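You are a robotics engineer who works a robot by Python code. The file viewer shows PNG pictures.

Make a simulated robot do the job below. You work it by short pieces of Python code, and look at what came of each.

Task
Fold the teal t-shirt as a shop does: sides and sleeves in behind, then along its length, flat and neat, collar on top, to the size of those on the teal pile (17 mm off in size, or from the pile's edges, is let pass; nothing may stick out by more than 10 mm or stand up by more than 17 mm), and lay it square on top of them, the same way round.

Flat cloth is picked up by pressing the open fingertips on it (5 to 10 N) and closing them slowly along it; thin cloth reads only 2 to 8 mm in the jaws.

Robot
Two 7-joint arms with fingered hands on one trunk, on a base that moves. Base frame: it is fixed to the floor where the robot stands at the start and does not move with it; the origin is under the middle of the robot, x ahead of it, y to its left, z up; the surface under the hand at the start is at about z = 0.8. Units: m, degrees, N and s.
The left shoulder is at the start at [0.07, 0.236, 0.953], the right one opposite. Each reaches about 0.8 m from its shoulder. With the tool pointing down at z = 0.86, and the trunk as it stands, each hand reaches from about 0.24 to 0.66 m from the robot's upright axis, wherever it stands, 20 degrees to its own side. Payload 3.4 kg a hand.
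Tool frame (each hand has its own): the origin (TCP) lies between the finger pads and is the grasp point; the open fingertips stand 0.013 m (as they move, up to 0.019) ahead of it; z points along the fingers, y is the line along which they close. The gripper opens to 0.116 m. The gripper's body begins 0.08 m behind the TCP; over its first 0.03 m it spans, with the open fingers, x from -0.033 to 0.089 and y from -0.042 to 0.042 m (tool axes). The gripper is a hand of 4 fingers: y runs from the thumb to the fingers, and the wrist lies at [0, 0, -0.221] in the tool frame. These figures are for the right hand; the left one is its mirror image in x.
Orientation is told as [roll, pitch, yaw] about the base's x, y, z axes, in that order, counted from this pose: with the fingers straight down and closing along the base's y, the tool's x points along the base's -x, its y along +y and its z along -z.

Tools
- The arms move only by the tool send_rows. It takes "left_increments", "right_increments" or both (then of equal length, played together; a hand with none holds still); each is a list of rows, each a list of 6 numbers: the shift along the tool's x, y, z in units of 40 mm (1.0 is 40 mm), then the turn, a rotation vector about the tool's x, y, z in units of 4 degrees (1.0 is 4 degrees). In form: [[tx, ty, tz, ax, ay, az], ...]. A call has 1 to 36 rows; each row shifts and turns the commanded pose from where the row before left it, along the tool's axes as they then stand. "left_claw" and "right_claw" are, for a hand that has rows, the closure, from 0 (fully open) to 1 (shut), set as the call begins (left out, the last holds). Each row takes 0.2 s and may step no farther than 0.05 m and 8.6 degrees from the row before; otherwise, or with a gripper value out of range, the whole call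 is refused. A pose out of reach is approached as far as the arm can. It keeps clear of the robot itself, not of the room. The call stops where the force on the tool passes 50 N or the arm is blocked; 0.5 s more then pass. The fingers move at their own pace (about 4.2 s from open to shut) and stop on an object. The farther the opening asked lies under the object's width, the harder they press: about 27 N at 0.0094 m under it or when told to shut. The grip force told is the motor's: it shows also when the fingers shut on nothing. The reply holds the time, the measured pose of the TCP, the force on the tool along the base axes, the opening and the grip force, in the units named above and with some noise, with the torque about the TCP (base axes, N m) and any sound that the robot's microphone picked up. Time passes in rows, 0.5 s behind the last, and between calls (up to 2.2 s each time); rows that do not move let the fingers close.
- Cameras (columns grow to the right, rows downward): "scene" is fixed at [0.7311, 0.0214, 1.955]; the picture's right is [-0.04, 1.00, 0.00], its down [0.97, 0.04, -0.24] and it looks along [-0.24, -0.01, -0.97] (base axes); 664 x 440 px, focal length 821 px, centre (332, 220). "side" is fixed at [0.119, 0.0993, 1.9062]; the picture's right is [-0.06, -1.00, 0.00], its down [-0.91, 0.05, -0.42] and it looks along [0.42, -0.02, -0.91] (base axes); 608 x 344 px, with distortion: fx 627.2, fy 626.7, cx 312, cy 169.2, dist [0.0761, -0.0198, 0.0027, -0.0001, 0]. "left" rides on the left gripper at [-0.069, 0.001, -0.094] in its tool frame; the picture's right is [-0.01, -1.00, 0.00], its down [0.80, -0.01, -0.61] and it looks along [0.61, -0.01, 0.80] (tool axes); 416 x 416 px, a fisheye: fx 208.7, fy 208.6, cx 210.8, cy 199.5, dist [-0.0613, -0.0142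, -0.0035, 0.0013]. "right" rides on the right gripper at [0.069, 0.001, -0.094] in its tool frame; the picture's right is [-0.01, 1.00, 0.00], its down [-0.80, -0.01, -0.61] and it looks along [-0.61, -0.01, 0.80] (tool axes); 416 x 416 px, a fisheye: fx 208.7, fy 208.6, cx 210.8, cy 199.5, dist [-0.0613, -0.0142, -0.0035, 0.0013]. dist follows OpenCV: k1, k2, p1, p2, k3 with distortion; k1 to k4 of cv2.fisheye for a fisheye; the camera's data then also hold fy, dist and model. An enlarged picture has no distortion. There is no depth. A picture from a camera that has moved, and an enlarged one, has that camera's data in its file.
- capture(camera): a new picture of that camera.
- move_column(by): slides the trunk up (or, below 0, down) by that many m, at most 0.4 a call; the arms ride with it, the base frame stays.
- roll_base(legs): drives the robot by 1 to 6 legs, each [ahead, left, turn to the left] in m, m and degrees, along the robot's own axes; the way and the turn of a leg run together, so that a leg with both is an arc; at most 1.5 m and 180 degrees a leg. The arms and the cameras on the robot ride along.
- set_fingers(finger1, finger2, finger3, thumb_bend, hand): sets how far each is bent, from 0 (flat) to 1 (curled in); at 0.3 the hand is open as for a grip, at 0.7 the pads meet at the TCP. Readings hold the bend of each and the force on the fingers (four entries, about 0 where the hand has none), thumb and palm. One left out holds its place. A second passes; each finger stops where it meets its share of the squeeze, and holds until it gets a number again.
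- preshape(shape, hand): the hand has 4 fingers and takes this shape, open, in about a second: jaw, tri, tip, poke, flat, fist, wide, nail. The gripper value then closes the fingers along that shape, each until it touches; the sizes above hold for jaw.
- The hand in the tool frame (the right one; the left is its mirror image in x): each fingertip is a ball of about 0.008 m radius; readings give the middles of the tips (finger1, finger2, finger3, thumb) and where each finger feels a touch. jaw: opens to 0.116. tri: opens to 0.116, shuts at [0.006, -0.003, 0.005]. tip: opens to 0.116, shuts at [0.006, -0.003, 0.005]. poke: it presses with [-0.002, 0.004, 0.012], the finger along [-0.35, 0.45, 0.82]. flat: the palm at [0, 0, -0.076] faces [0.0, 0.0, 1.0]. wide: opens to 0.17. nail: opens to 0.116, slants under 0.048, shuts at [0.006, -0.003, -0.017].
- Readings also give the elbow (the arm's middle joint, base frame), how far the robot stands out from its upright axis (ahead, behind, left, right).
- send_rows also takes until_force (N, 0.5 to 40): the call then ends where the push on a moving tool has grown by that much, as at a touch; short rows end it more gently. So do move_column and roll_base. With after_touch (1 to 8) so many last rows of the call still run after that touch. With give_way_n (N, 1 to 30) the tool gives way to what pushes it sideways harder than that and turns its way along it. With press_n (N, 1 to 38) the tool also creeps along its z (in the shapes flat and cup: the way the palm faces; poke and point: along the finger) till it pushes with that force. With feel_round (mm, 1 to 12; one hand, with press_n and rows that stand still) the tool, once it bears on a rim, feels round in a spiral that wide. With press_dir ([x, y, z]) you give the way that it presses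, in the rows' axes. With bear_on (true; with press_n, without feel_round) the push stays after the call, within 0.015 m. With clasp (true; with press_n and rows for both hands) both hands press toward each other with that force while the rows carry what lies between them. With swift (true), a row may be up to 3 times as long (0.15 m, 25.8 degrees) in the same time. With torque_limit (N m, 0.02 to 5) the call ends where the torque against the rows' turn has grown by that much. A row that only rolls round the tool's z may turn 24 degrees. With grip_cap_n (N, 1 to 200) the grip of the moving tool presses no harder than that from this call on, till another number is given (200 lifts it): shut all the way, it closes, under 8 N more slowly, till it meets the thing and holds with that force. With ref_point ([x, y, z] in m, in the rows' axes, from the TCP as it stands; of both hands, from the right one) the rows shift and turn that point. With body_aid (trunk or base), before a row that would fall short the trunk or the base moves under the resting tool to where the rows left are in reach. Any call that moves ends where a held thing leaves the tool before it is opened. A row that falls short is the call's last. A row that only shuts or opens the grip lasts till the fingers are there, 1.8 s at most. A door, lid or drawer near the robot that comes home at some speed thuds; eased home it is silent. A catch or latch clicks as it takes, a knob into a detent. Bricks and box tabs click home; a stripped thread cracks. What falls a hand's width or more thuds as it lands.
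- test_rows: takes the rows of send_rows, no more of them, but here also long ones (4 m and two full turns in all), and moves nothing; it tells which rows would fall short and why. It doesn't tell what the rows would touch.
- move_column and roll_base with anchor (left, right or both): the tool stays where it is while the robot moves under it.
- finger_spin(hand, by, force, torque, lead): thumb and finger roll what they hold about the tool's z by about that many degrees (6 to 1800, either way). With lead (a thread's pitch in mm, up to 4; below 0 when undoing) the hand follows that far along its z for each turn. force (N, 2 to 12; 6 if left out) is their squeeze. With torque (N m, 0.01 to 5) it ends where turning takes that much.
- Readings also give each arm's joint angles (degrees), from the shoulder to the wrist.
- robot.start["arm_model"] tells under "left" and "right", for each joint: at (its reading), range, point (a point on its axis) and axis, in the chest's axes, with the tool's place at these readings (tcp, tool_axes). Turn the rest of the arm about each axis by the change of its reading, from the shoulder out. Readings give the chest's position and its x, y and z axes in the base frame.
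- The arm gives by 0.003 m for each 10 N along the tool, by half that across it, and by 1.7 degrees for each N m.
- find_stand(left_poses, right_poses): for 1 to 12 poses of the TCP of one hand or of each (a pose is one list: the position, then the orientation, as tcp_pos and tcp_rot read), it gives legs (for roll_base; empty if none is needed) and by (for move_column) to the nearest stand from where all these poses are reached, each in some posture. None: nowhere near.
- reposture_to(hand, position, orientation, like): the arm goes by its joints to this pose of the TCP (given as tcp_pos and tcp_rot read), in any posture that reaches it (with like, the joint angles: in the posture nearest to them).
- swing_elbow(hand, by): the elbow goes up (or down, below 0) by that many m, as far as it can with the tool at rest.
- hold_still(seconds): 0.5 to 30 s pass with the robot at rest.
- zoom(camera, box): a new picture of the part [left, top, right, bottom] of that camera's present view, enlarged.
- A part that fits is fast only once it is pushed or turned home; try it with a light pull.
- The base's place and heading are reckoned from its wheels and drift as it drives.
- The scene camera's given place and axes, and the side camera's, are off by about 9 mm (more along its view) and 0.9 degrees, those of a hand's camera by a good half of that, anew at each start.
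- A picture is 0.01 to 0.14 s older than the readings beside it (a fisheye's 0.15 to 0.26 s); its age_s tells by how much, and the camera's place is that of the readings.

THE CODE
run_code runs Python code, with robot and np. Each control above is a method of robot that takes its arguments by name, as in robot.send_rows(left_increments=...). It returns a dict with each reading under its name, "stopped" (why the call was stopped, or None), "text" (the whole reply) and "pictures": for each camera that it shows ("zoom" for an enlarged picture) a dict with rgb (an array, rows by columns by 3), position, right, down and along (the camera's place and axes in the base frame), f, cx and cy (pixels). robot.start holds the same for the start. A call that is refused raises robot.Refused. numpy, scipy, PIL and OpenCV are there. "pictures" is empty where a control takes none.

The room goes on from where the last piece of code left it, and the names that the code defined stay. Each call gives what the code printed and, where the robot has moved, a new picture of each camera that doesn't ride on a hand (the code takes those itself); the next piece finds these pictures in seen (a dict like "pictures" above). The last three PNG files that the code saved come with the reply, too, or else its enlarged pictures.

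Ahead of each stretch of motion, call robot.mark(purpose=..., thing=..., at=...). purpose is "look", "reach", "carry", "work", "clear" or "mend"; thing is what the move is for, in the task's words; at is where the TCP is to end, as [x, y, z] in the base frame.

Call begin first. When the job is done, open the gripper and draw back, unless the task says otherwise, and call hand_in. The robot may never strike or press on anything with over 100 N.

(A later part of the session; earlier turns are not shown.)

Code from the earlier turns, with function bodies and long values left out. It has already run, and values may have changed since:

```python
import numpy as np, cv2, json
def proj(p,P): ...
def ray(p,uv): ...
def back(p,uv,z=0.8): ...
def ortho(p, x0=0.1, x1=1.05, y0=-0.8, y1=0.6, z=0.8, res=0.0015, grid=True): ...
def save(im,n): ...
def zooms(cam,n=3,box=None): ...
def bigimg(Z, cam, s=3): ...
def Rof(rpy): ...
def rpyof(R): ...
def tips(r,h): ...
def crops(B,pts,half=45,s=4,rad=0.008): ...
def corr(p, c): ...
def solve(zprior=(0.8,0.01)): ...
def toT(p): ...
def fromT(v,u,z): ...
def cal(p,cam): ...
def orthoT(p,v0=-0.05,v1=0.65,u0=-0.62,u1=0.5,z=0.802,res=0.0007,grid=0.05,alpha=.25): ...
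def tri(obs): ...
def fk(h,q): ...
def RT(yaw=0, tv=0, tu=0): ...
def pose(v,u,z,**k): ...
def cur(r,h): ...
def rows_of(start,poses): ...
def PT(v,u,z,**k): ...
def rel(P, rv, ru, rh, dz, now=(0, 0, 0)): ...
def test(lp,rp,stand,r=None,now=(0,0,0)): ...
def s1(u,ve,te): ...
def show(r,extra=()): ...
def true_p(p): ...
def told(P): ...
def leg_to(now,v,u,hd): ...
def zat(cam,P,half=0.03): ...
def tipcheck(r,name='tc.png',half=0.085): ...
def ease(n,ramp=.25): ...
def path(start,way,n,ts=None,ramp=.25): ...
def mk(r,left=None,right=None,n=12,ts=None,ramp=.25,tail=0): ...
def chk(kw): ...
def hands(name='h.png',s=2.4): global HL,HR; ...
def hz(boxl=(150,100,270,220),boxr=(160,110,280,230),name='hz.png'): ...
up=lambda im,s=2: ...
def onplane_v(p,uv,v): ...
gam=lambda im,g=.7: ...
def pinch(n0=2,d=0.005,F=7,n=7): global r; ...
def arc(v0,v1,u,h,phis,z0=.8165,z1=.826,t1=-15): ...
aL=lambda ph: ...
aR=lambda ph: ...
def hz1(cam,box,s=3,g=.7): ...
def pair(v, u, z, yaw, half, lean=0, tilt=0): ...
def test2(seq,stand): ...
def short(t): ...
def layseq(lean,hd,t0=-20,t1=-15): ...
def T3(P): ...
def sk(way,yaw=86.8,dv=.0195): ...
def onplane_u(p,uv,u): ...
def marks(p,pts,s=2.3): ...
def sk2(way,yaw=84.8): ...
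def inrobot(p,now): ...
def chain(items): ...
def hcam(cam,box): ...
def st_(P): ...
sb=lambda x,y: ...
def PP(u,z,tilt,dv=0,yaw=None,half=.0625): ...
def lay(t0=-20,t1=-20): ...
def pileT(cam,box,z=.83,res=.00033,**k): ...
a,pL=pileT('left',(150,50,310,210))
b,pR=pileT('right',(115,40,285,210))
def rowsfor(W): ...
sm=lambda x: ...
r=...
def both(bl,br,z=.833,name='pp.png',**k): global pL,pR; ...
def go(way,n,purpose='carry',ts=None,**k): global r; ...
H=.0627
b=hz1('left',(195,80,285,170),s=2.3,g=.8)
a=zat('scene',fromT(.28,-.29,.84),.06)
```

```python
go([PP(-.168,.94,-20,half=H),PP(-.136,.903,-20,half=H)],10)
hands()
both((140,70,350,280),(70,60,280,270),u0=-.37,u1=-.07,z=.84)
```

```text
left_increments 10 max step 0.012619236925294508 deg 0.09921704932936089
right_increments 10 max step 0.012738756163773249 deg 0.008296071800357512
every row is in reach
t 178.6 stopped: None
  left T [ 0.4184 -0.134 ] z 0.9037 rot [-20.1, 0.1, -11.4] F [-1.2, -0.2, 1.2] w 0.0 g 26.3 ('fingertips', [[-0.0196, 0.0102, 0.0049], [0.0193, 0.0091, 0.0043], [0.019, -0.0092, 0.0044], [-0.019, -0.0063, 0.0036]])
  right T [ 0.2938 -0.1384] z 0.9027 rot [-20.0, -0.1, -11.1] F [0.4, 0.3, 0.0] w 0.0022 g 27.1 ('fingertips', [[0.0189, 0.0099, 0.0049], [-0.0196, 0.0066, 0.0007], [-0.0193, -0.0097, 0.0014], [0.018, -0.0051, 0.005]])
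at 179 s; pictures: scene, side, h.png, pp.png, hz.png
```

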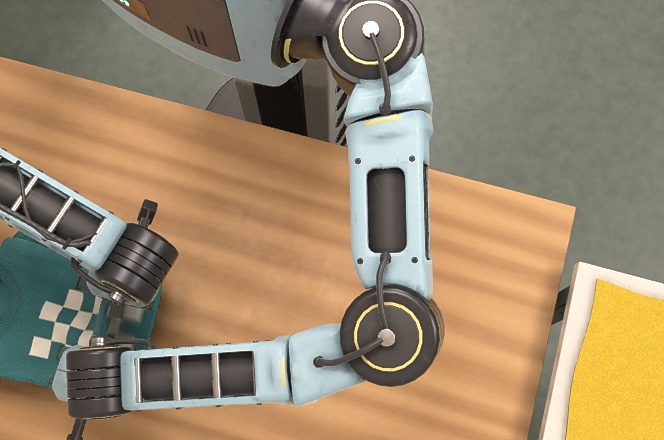

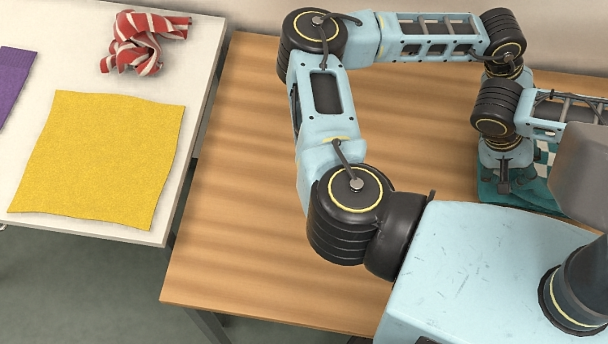

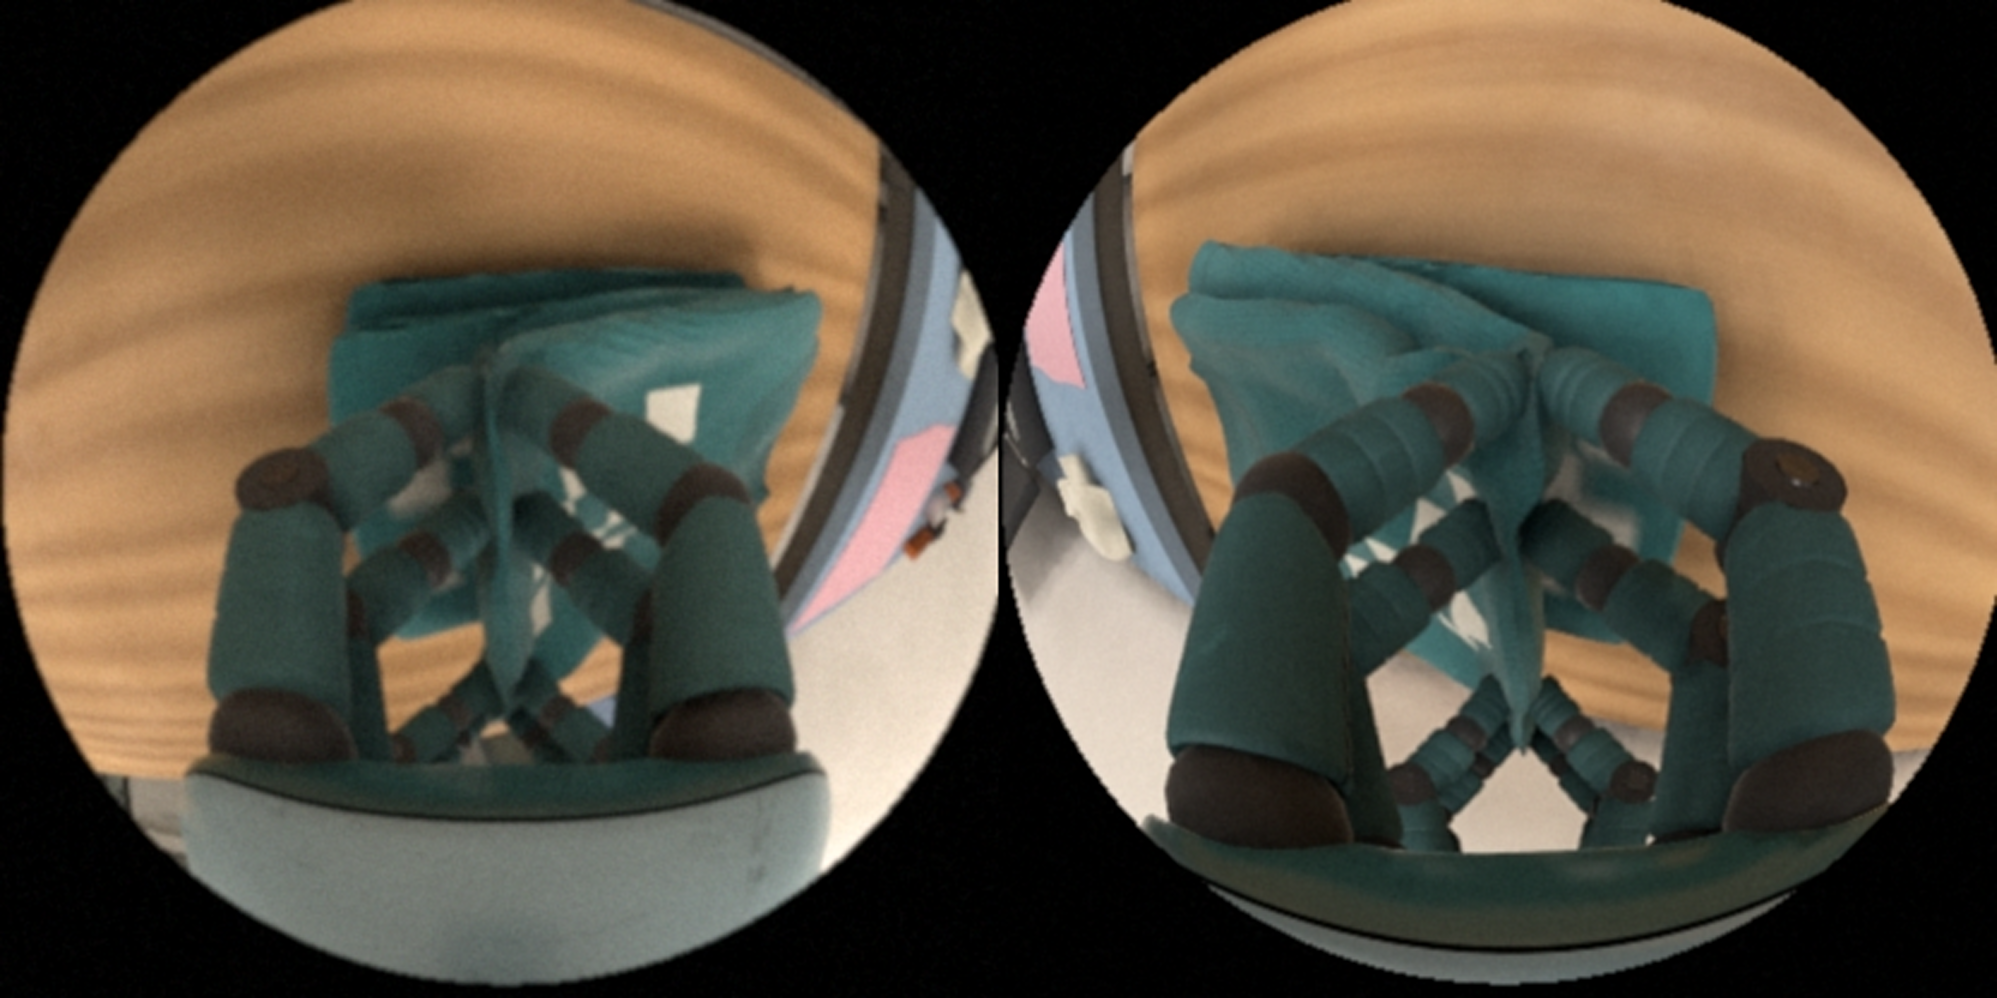

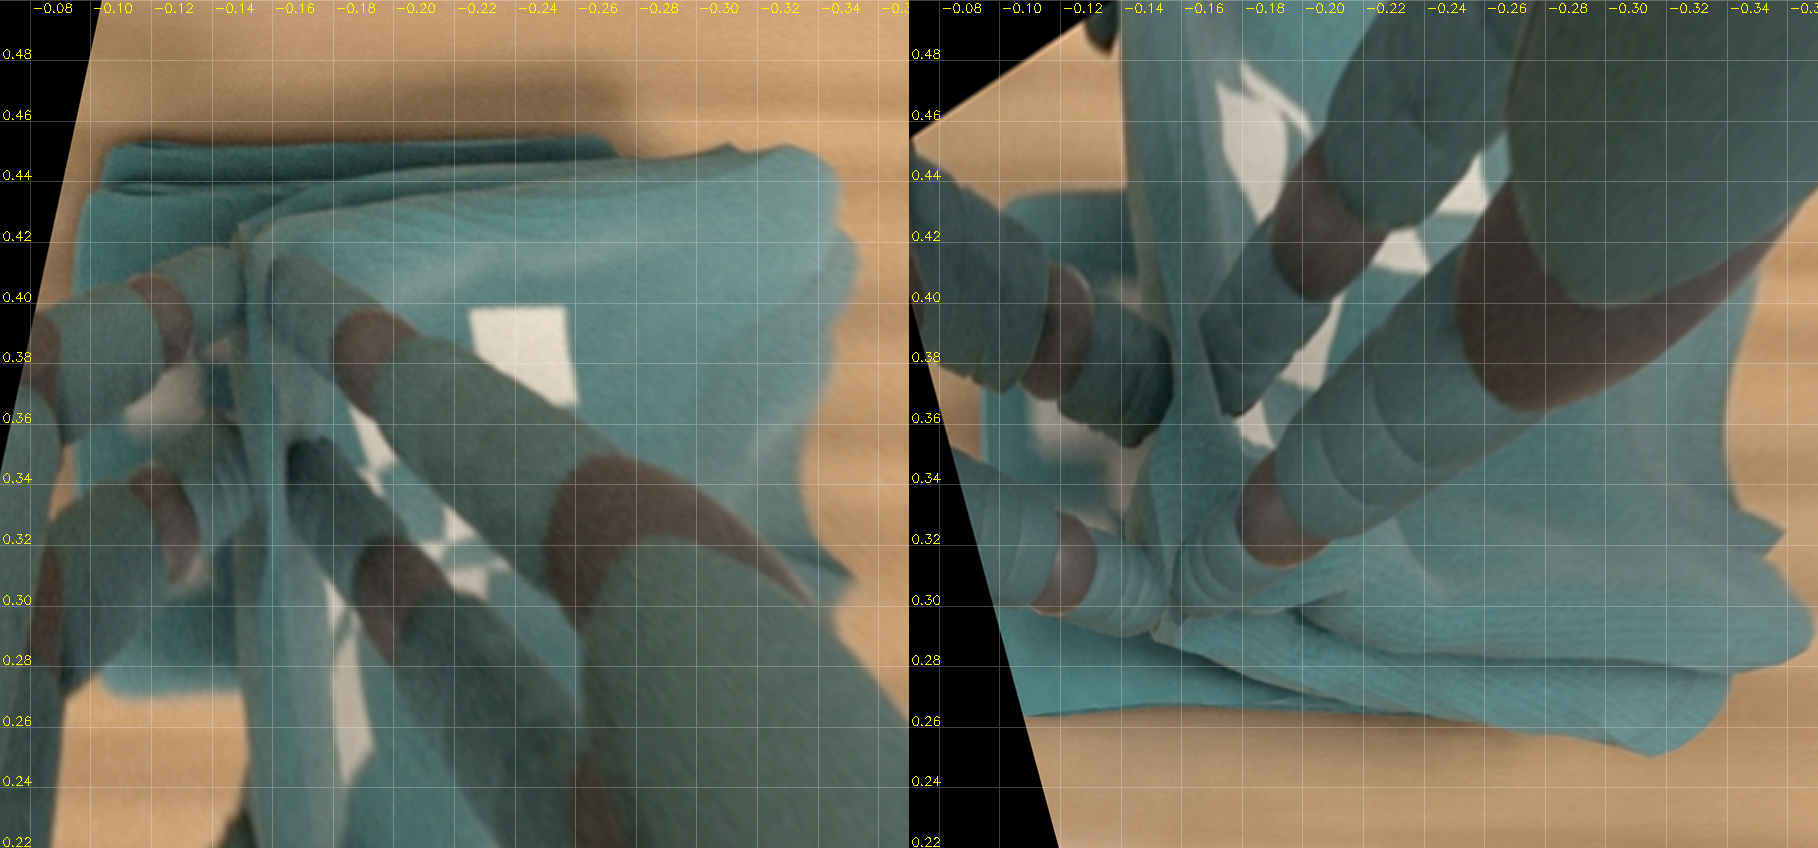

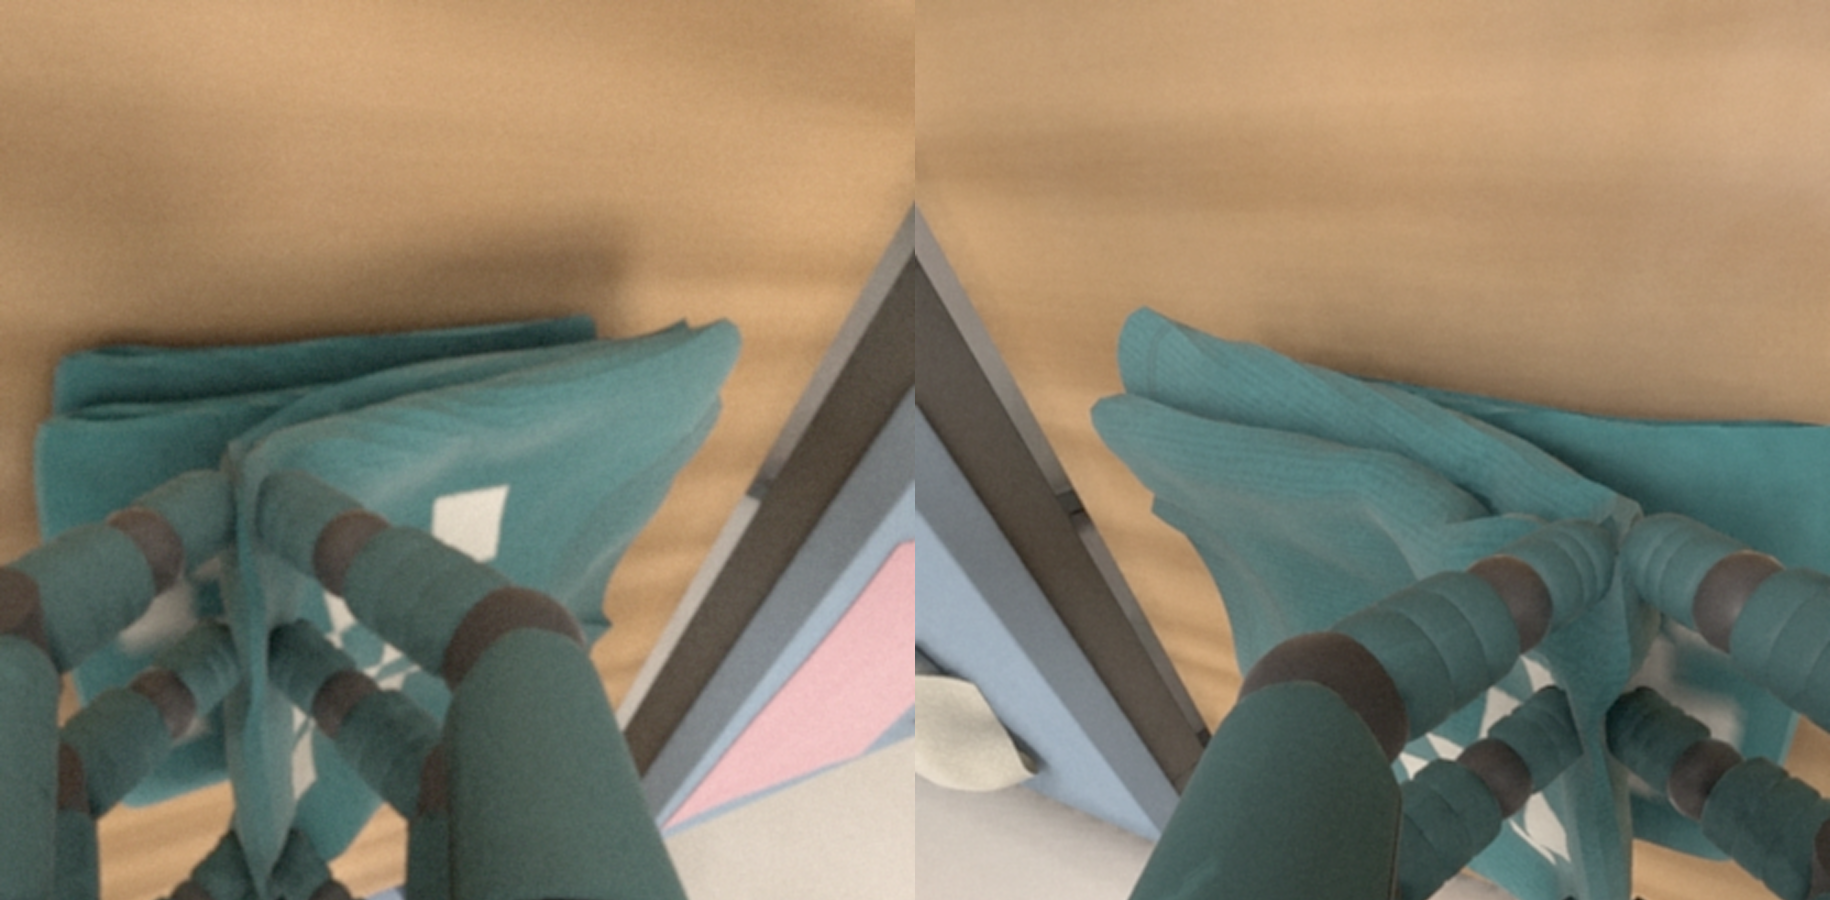

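```python
def sc(z=.845,res=.0003):
    global SC
    SC=cal(robot.zoom(camera='scene',box=[0,205,200,425])['pictures']['zoom'],'scene')
    Z=zooms('scene',2,(0,205,200,425)); SC=cal(bigimg(Z,'scene',s=4),'scene')
    return gam(orthoT(SC,v0=.22,v1=.5,u0=-.37,u1=-.05,z=z,res=res,grid=.02),.75)
save(sc(),'z.png')
a=hz1('right',(70,85,190,205),s=2.3,g=.8); b=hz1('left',(240,85,360,205),s=2.3,g=.8)
save(np.hstack([b,a]),'hz.png')
```

```text
at 179 s; pictures: z.png, hz.png
```

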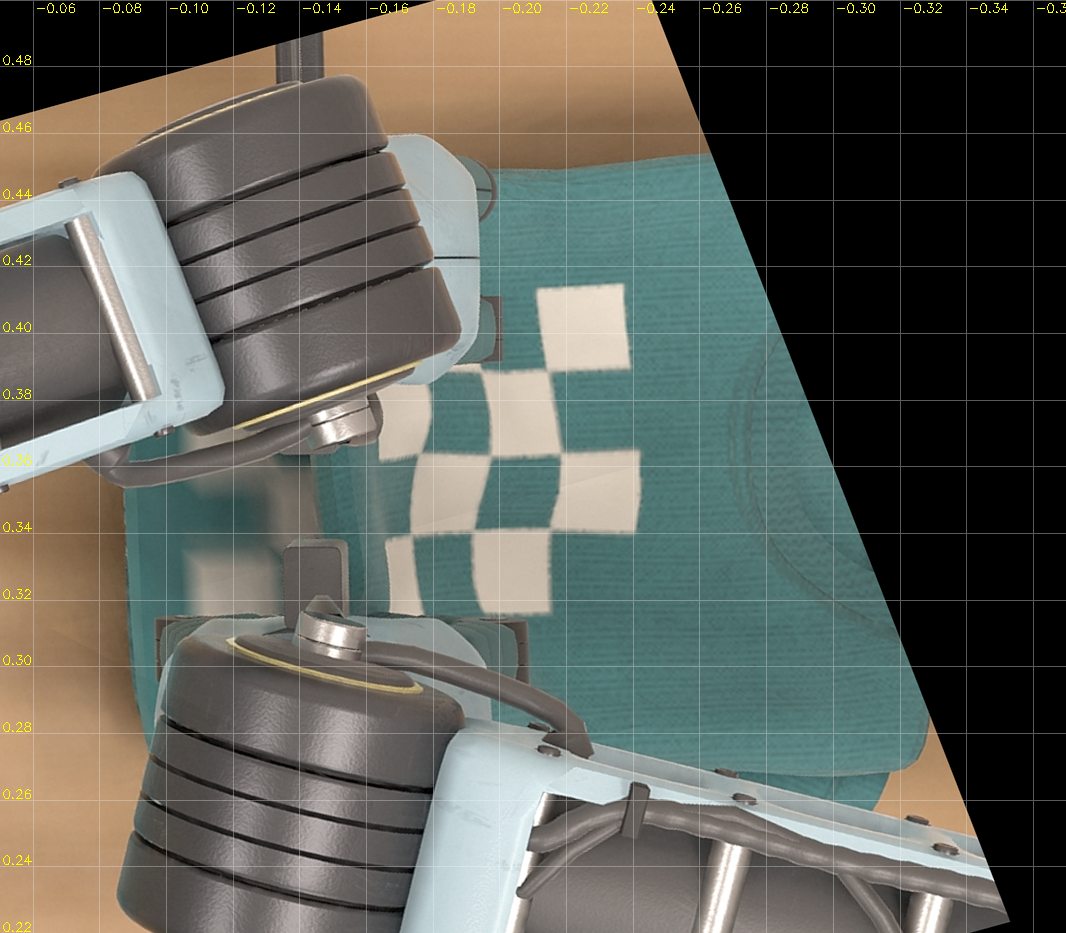

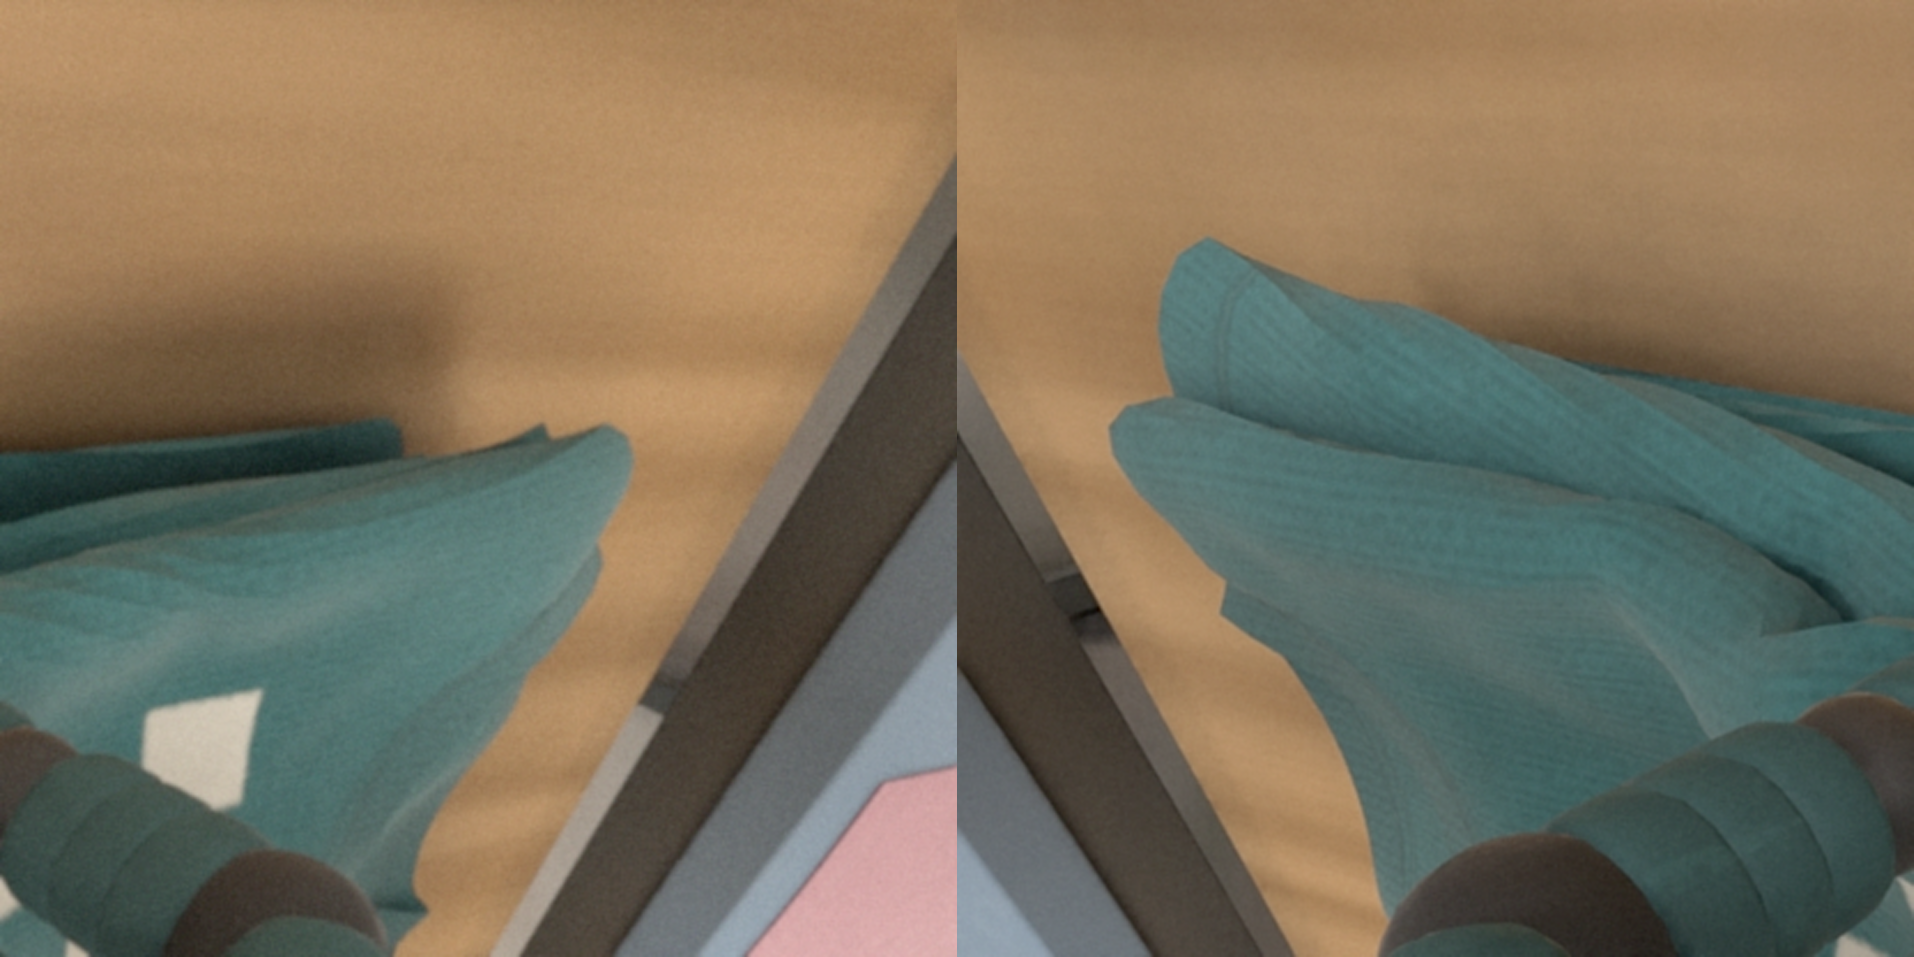

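```python
go([PP(-.122,.896,-21,half=H,dv=-.0005),PP(-.113,.881,-22,half=H,dv=-.0015),PP(-.110,.867,-23,half=H,dv=-.002)],9)
hands()
both((150,70,370,290),(50,60,270,280),u0=-.37,u1=-.07,z=.845)
save(sc(.85),'z.png')
```

```text
left_increments 9 max step 0.006994243156066985 deg 0.4505435768465682
right_increments 9 max step 0.007055714701676883 deg 0.451627100265764
every row is in reach
t 181.7 stopped: None
  left T [ 0.4169 -0.1081] z 0.8669 rot [-22.5, 0.1, -11.0] F [-1.8, 0.4, 2.4] w 0.0 g 27.0 ('fingertips', [[-0.0196, 0.0102, 0.0049], [0.0193, 0.0091, 0.0043], [0.019, -0.0092, 0.0044], [-0.019, -0.0063, 0.0036]])
  right T [ 0.2909 -0.1116] z 0.8676 rot [-22.9, 0.1, -11.2] F [0.6, 0.6, 1.3] w 0.0022 g 26.9 ('fingertips', [[0.0189, 0.0099, 0.0049], [-0.0196, 0.0066, 0.0007], [-0.0193, -0.0097, 0.0014], [0.018, -0.0051, 0.005]])
at 182 s; pictures: scene, side, pp.png, hz.png, z.png
```

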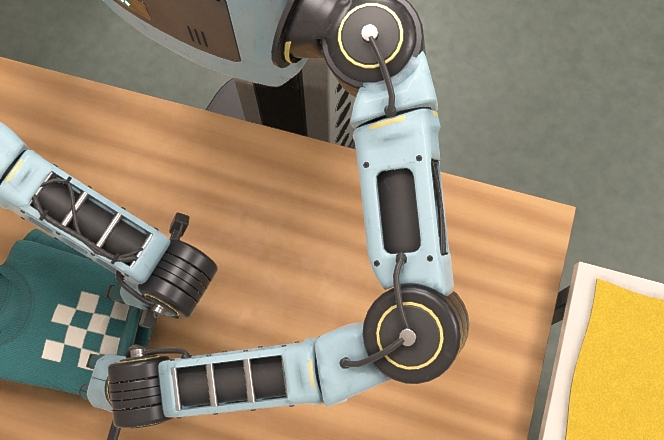

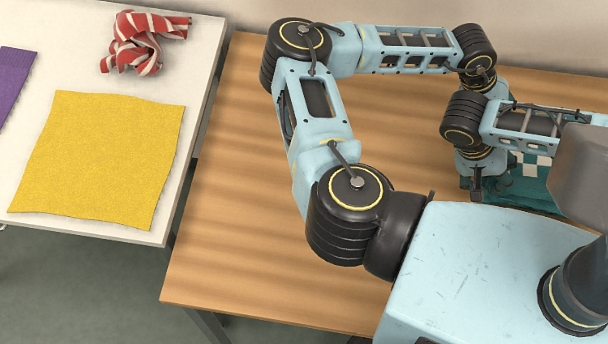

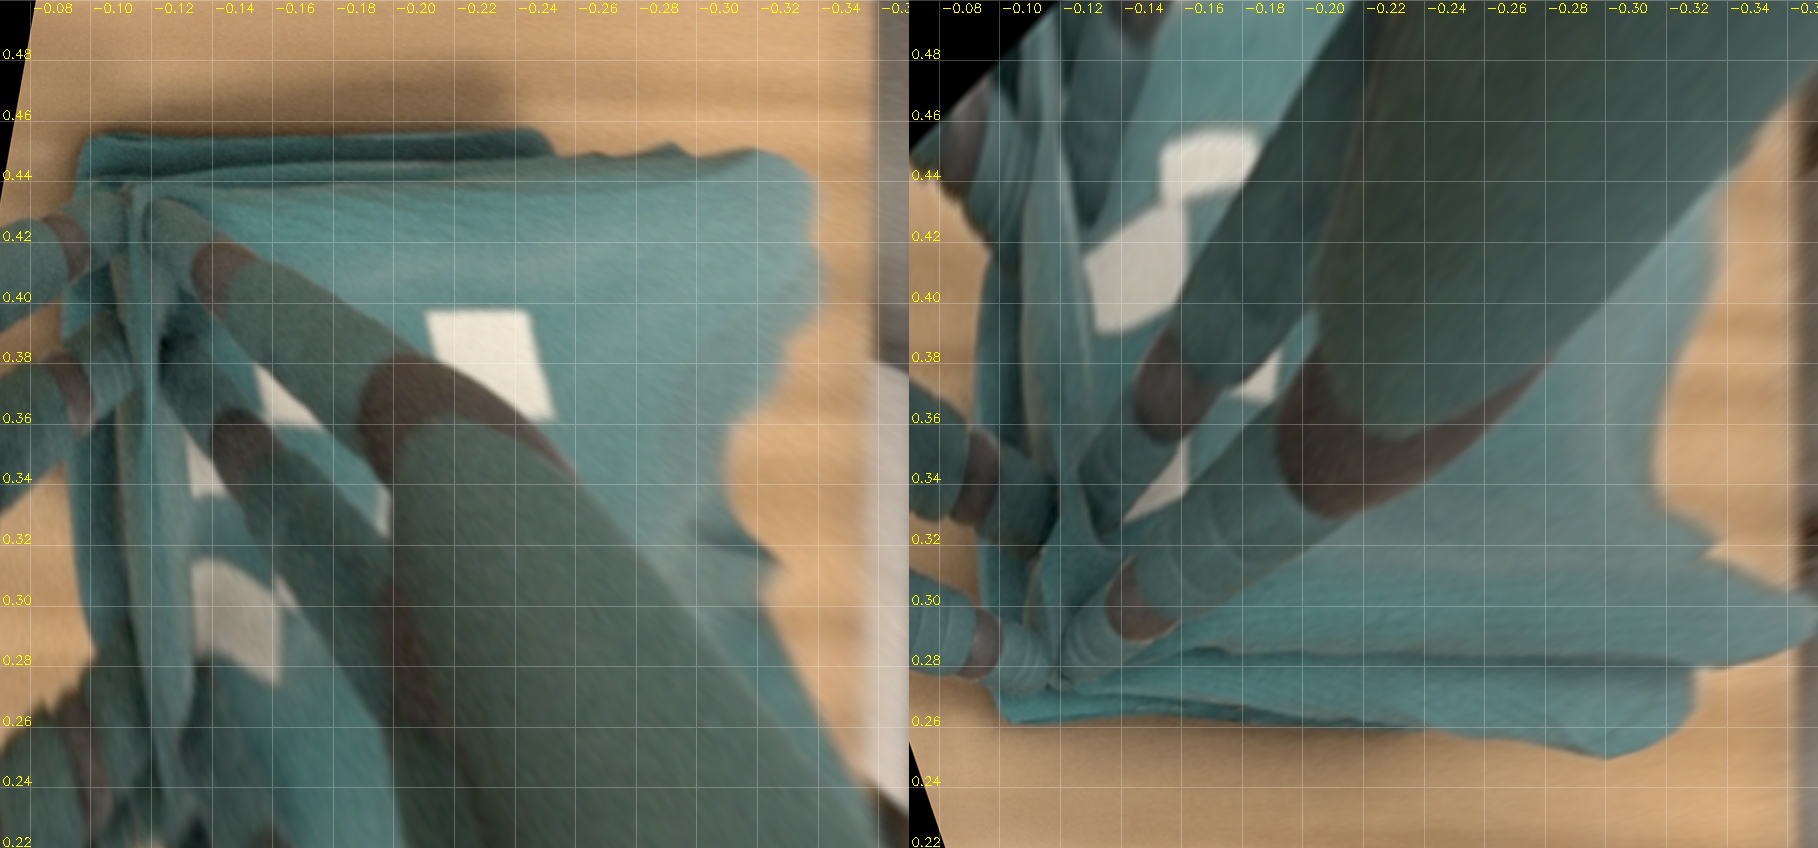

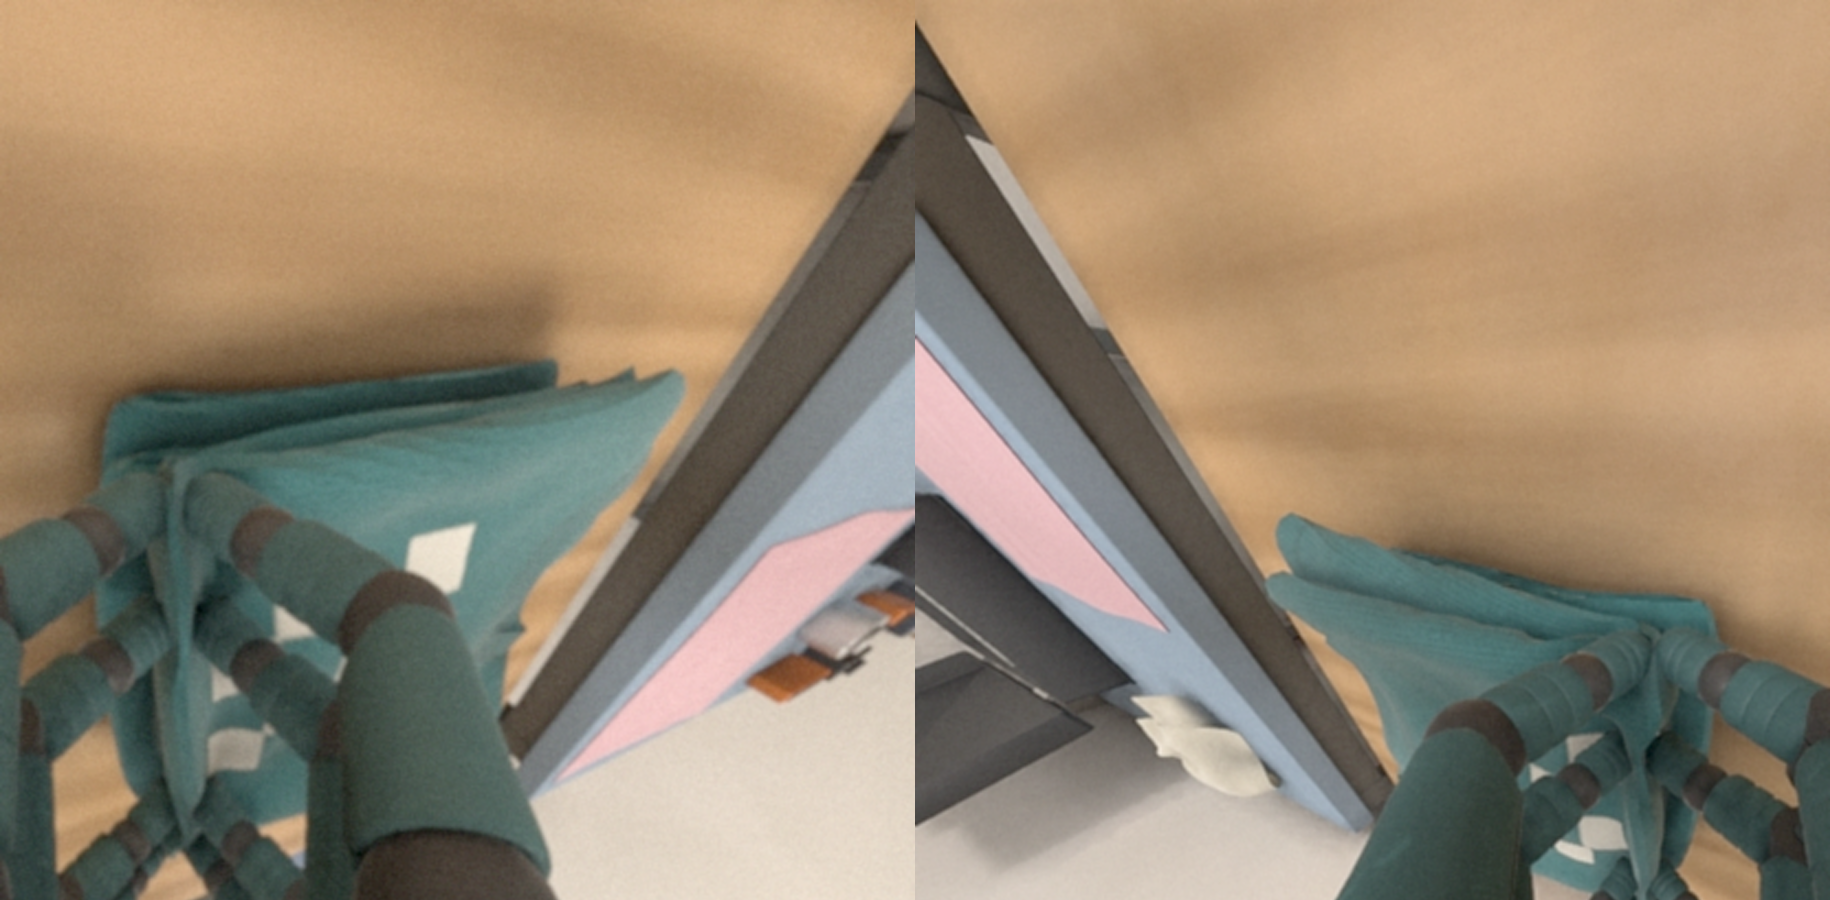

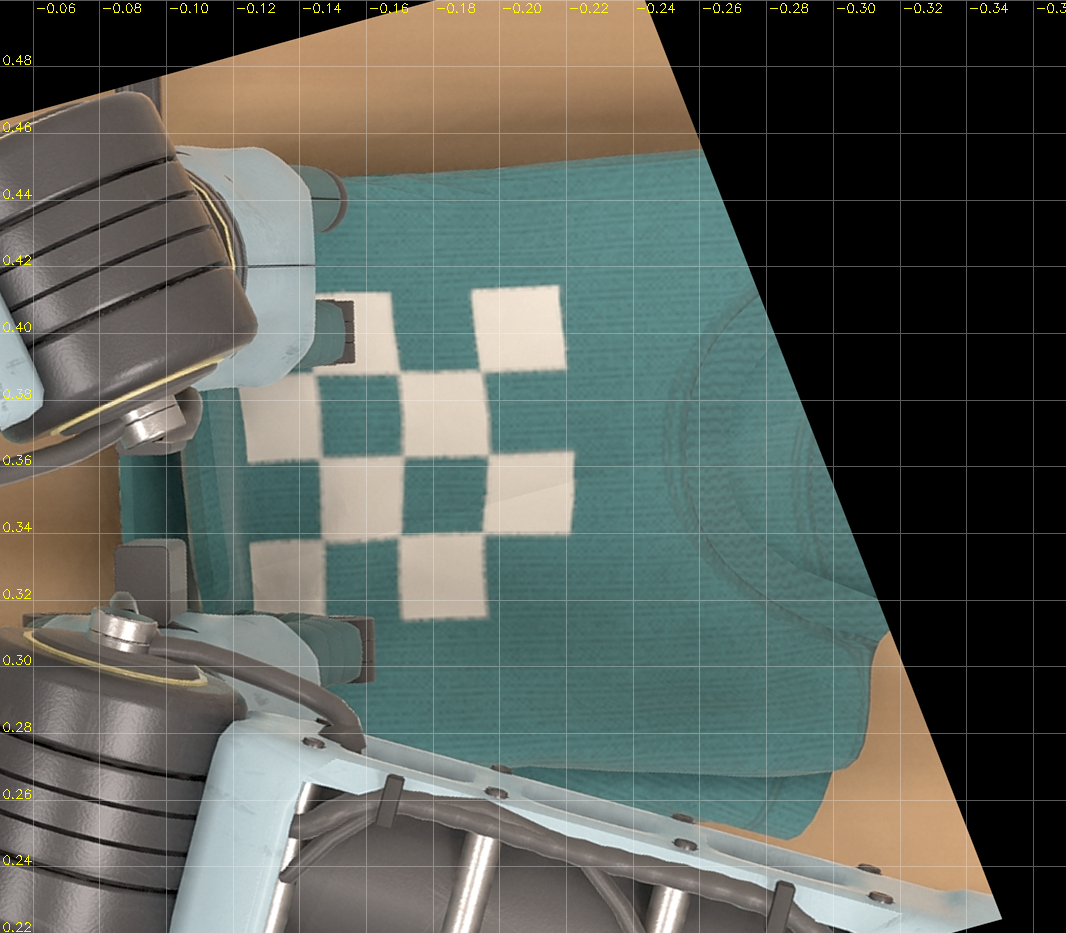

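```python
def o2(px,py,v1,u1,res,z,off=0): return fromT(v1-py*res,u1-(px-off)*res,z)
def X(*obs):
    A=np.zeros((3,3)); b=np.zeros(3); L=[]
    for c,P in obs:
        d=P-c; d/=np.linalg.norm(d); M=np.eye(3)-np.outer(d,d); A+=M; b+=M@c; L.append((M,c))
    x=np.linalg.solve(A,b); return T3(x),round(max(np.linalg.norm(M@(x-c)) for M,c in L),4)
S=lambda x,y:(SC['position'],o2(x,y,.5,-.05,.0003,.85))
Lc=lambda x,y:(pL['position'],o2(x,y,.5,-.07,.00033,.845))
Rc=lambda x,y:(pR['position'],o2(x,y,.5,-.07,.00033,.845,909))
print('print far top',X(S(559,286),Lc(527,311)))
print('print far top in',X(S(566,369),Lc(555,418)))
print('print far 2',X(S(472,289),Lc(426,311)))
print('print near low',X(S(325,540),Lc(279,590)))
print('hem near corner',X(S(790,839),Rc(1607,759)))
print('hem at top edge',X(S(832,773),Rc(1695,675)))
print('shoulder',X(S(850,768),Rc(1790,652)))
```

```text
print far top (array([ 0.414 , -0.2121,  0.8653]), np.float64(0.0001))
print far top in (array([ 0.3896, -0.2128,  0.8693]), np.float64(0.0001))
print far 2 (array([ 0.413 , -0.1867,  0.8639]), np.float64(0.0003))
print near low (array([ 0.3392, -0.1438,  0.8656]), np.float64(0.0009))
hem near corner (array([ 0.2483, -0.2864,  0.8515]), np.float64(0.0002))
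hem at top edge (array([ 0.2698, -0.2952,  0.8595]), np.float64(0.0006))
shoulder (array([ 0.2717, -0.2968,  0.8687]), np.float64(0.0001))
at 182 s; pictures: none, as the robot has not moved
```

```python
W1=[PP(-.1085,.869,-23,half=H,dv=-.002),PP(-.106,.871,-23,half=H,dv=-.002),PP(-.103,.873,-23,half=H,dv=-.002)]
e=ease(9,.3)
W2=[PP(-.103+.004*np.sin(np.pi*min(1,s*1.5)/2),.873+.087*s,-23+18*sm((s-.15)/.85),half=H+.004*s,dv=-.002) for s in e]
kw=rowsfor(W1+W2)
if chk(kw):
    robot.mark(purpose='clear',thing='teal t-shirt',at=[float(x) for x in W2[-1][0][0]])
    r=show(robot.send_rows(left_claw=.74,right_claw=.74,**kw))
hands()
both((170,60,400,290),(20,50,250,280),u0=-.37,u1=-.07,z=.855)
save(sc(.855),'z.png')
```

```text
left_increments 12 max step 0.012862844540427463 deg 4.489547468688631
right_increments 12 max step 0.012862844540427463 deg 4.489547468688631
every row is in reach
t 184.6 stopped: None
  left T [ 0.4199 -0.0961] z 0.9599 rot [-5.2, -0.2, -11.0] F [0.1, 0.0, 0.8] w 0.0307 g 0.0
  right T [ 0.2867 -0.1007] z 0.9598 rot [-5.3, 0.1, -11.0] F [-0.4, -0.1, -1.0] w 0.0311 g 0.0
at 185 s; pictures: scene, side, pp.png, hz.png, z.png
```

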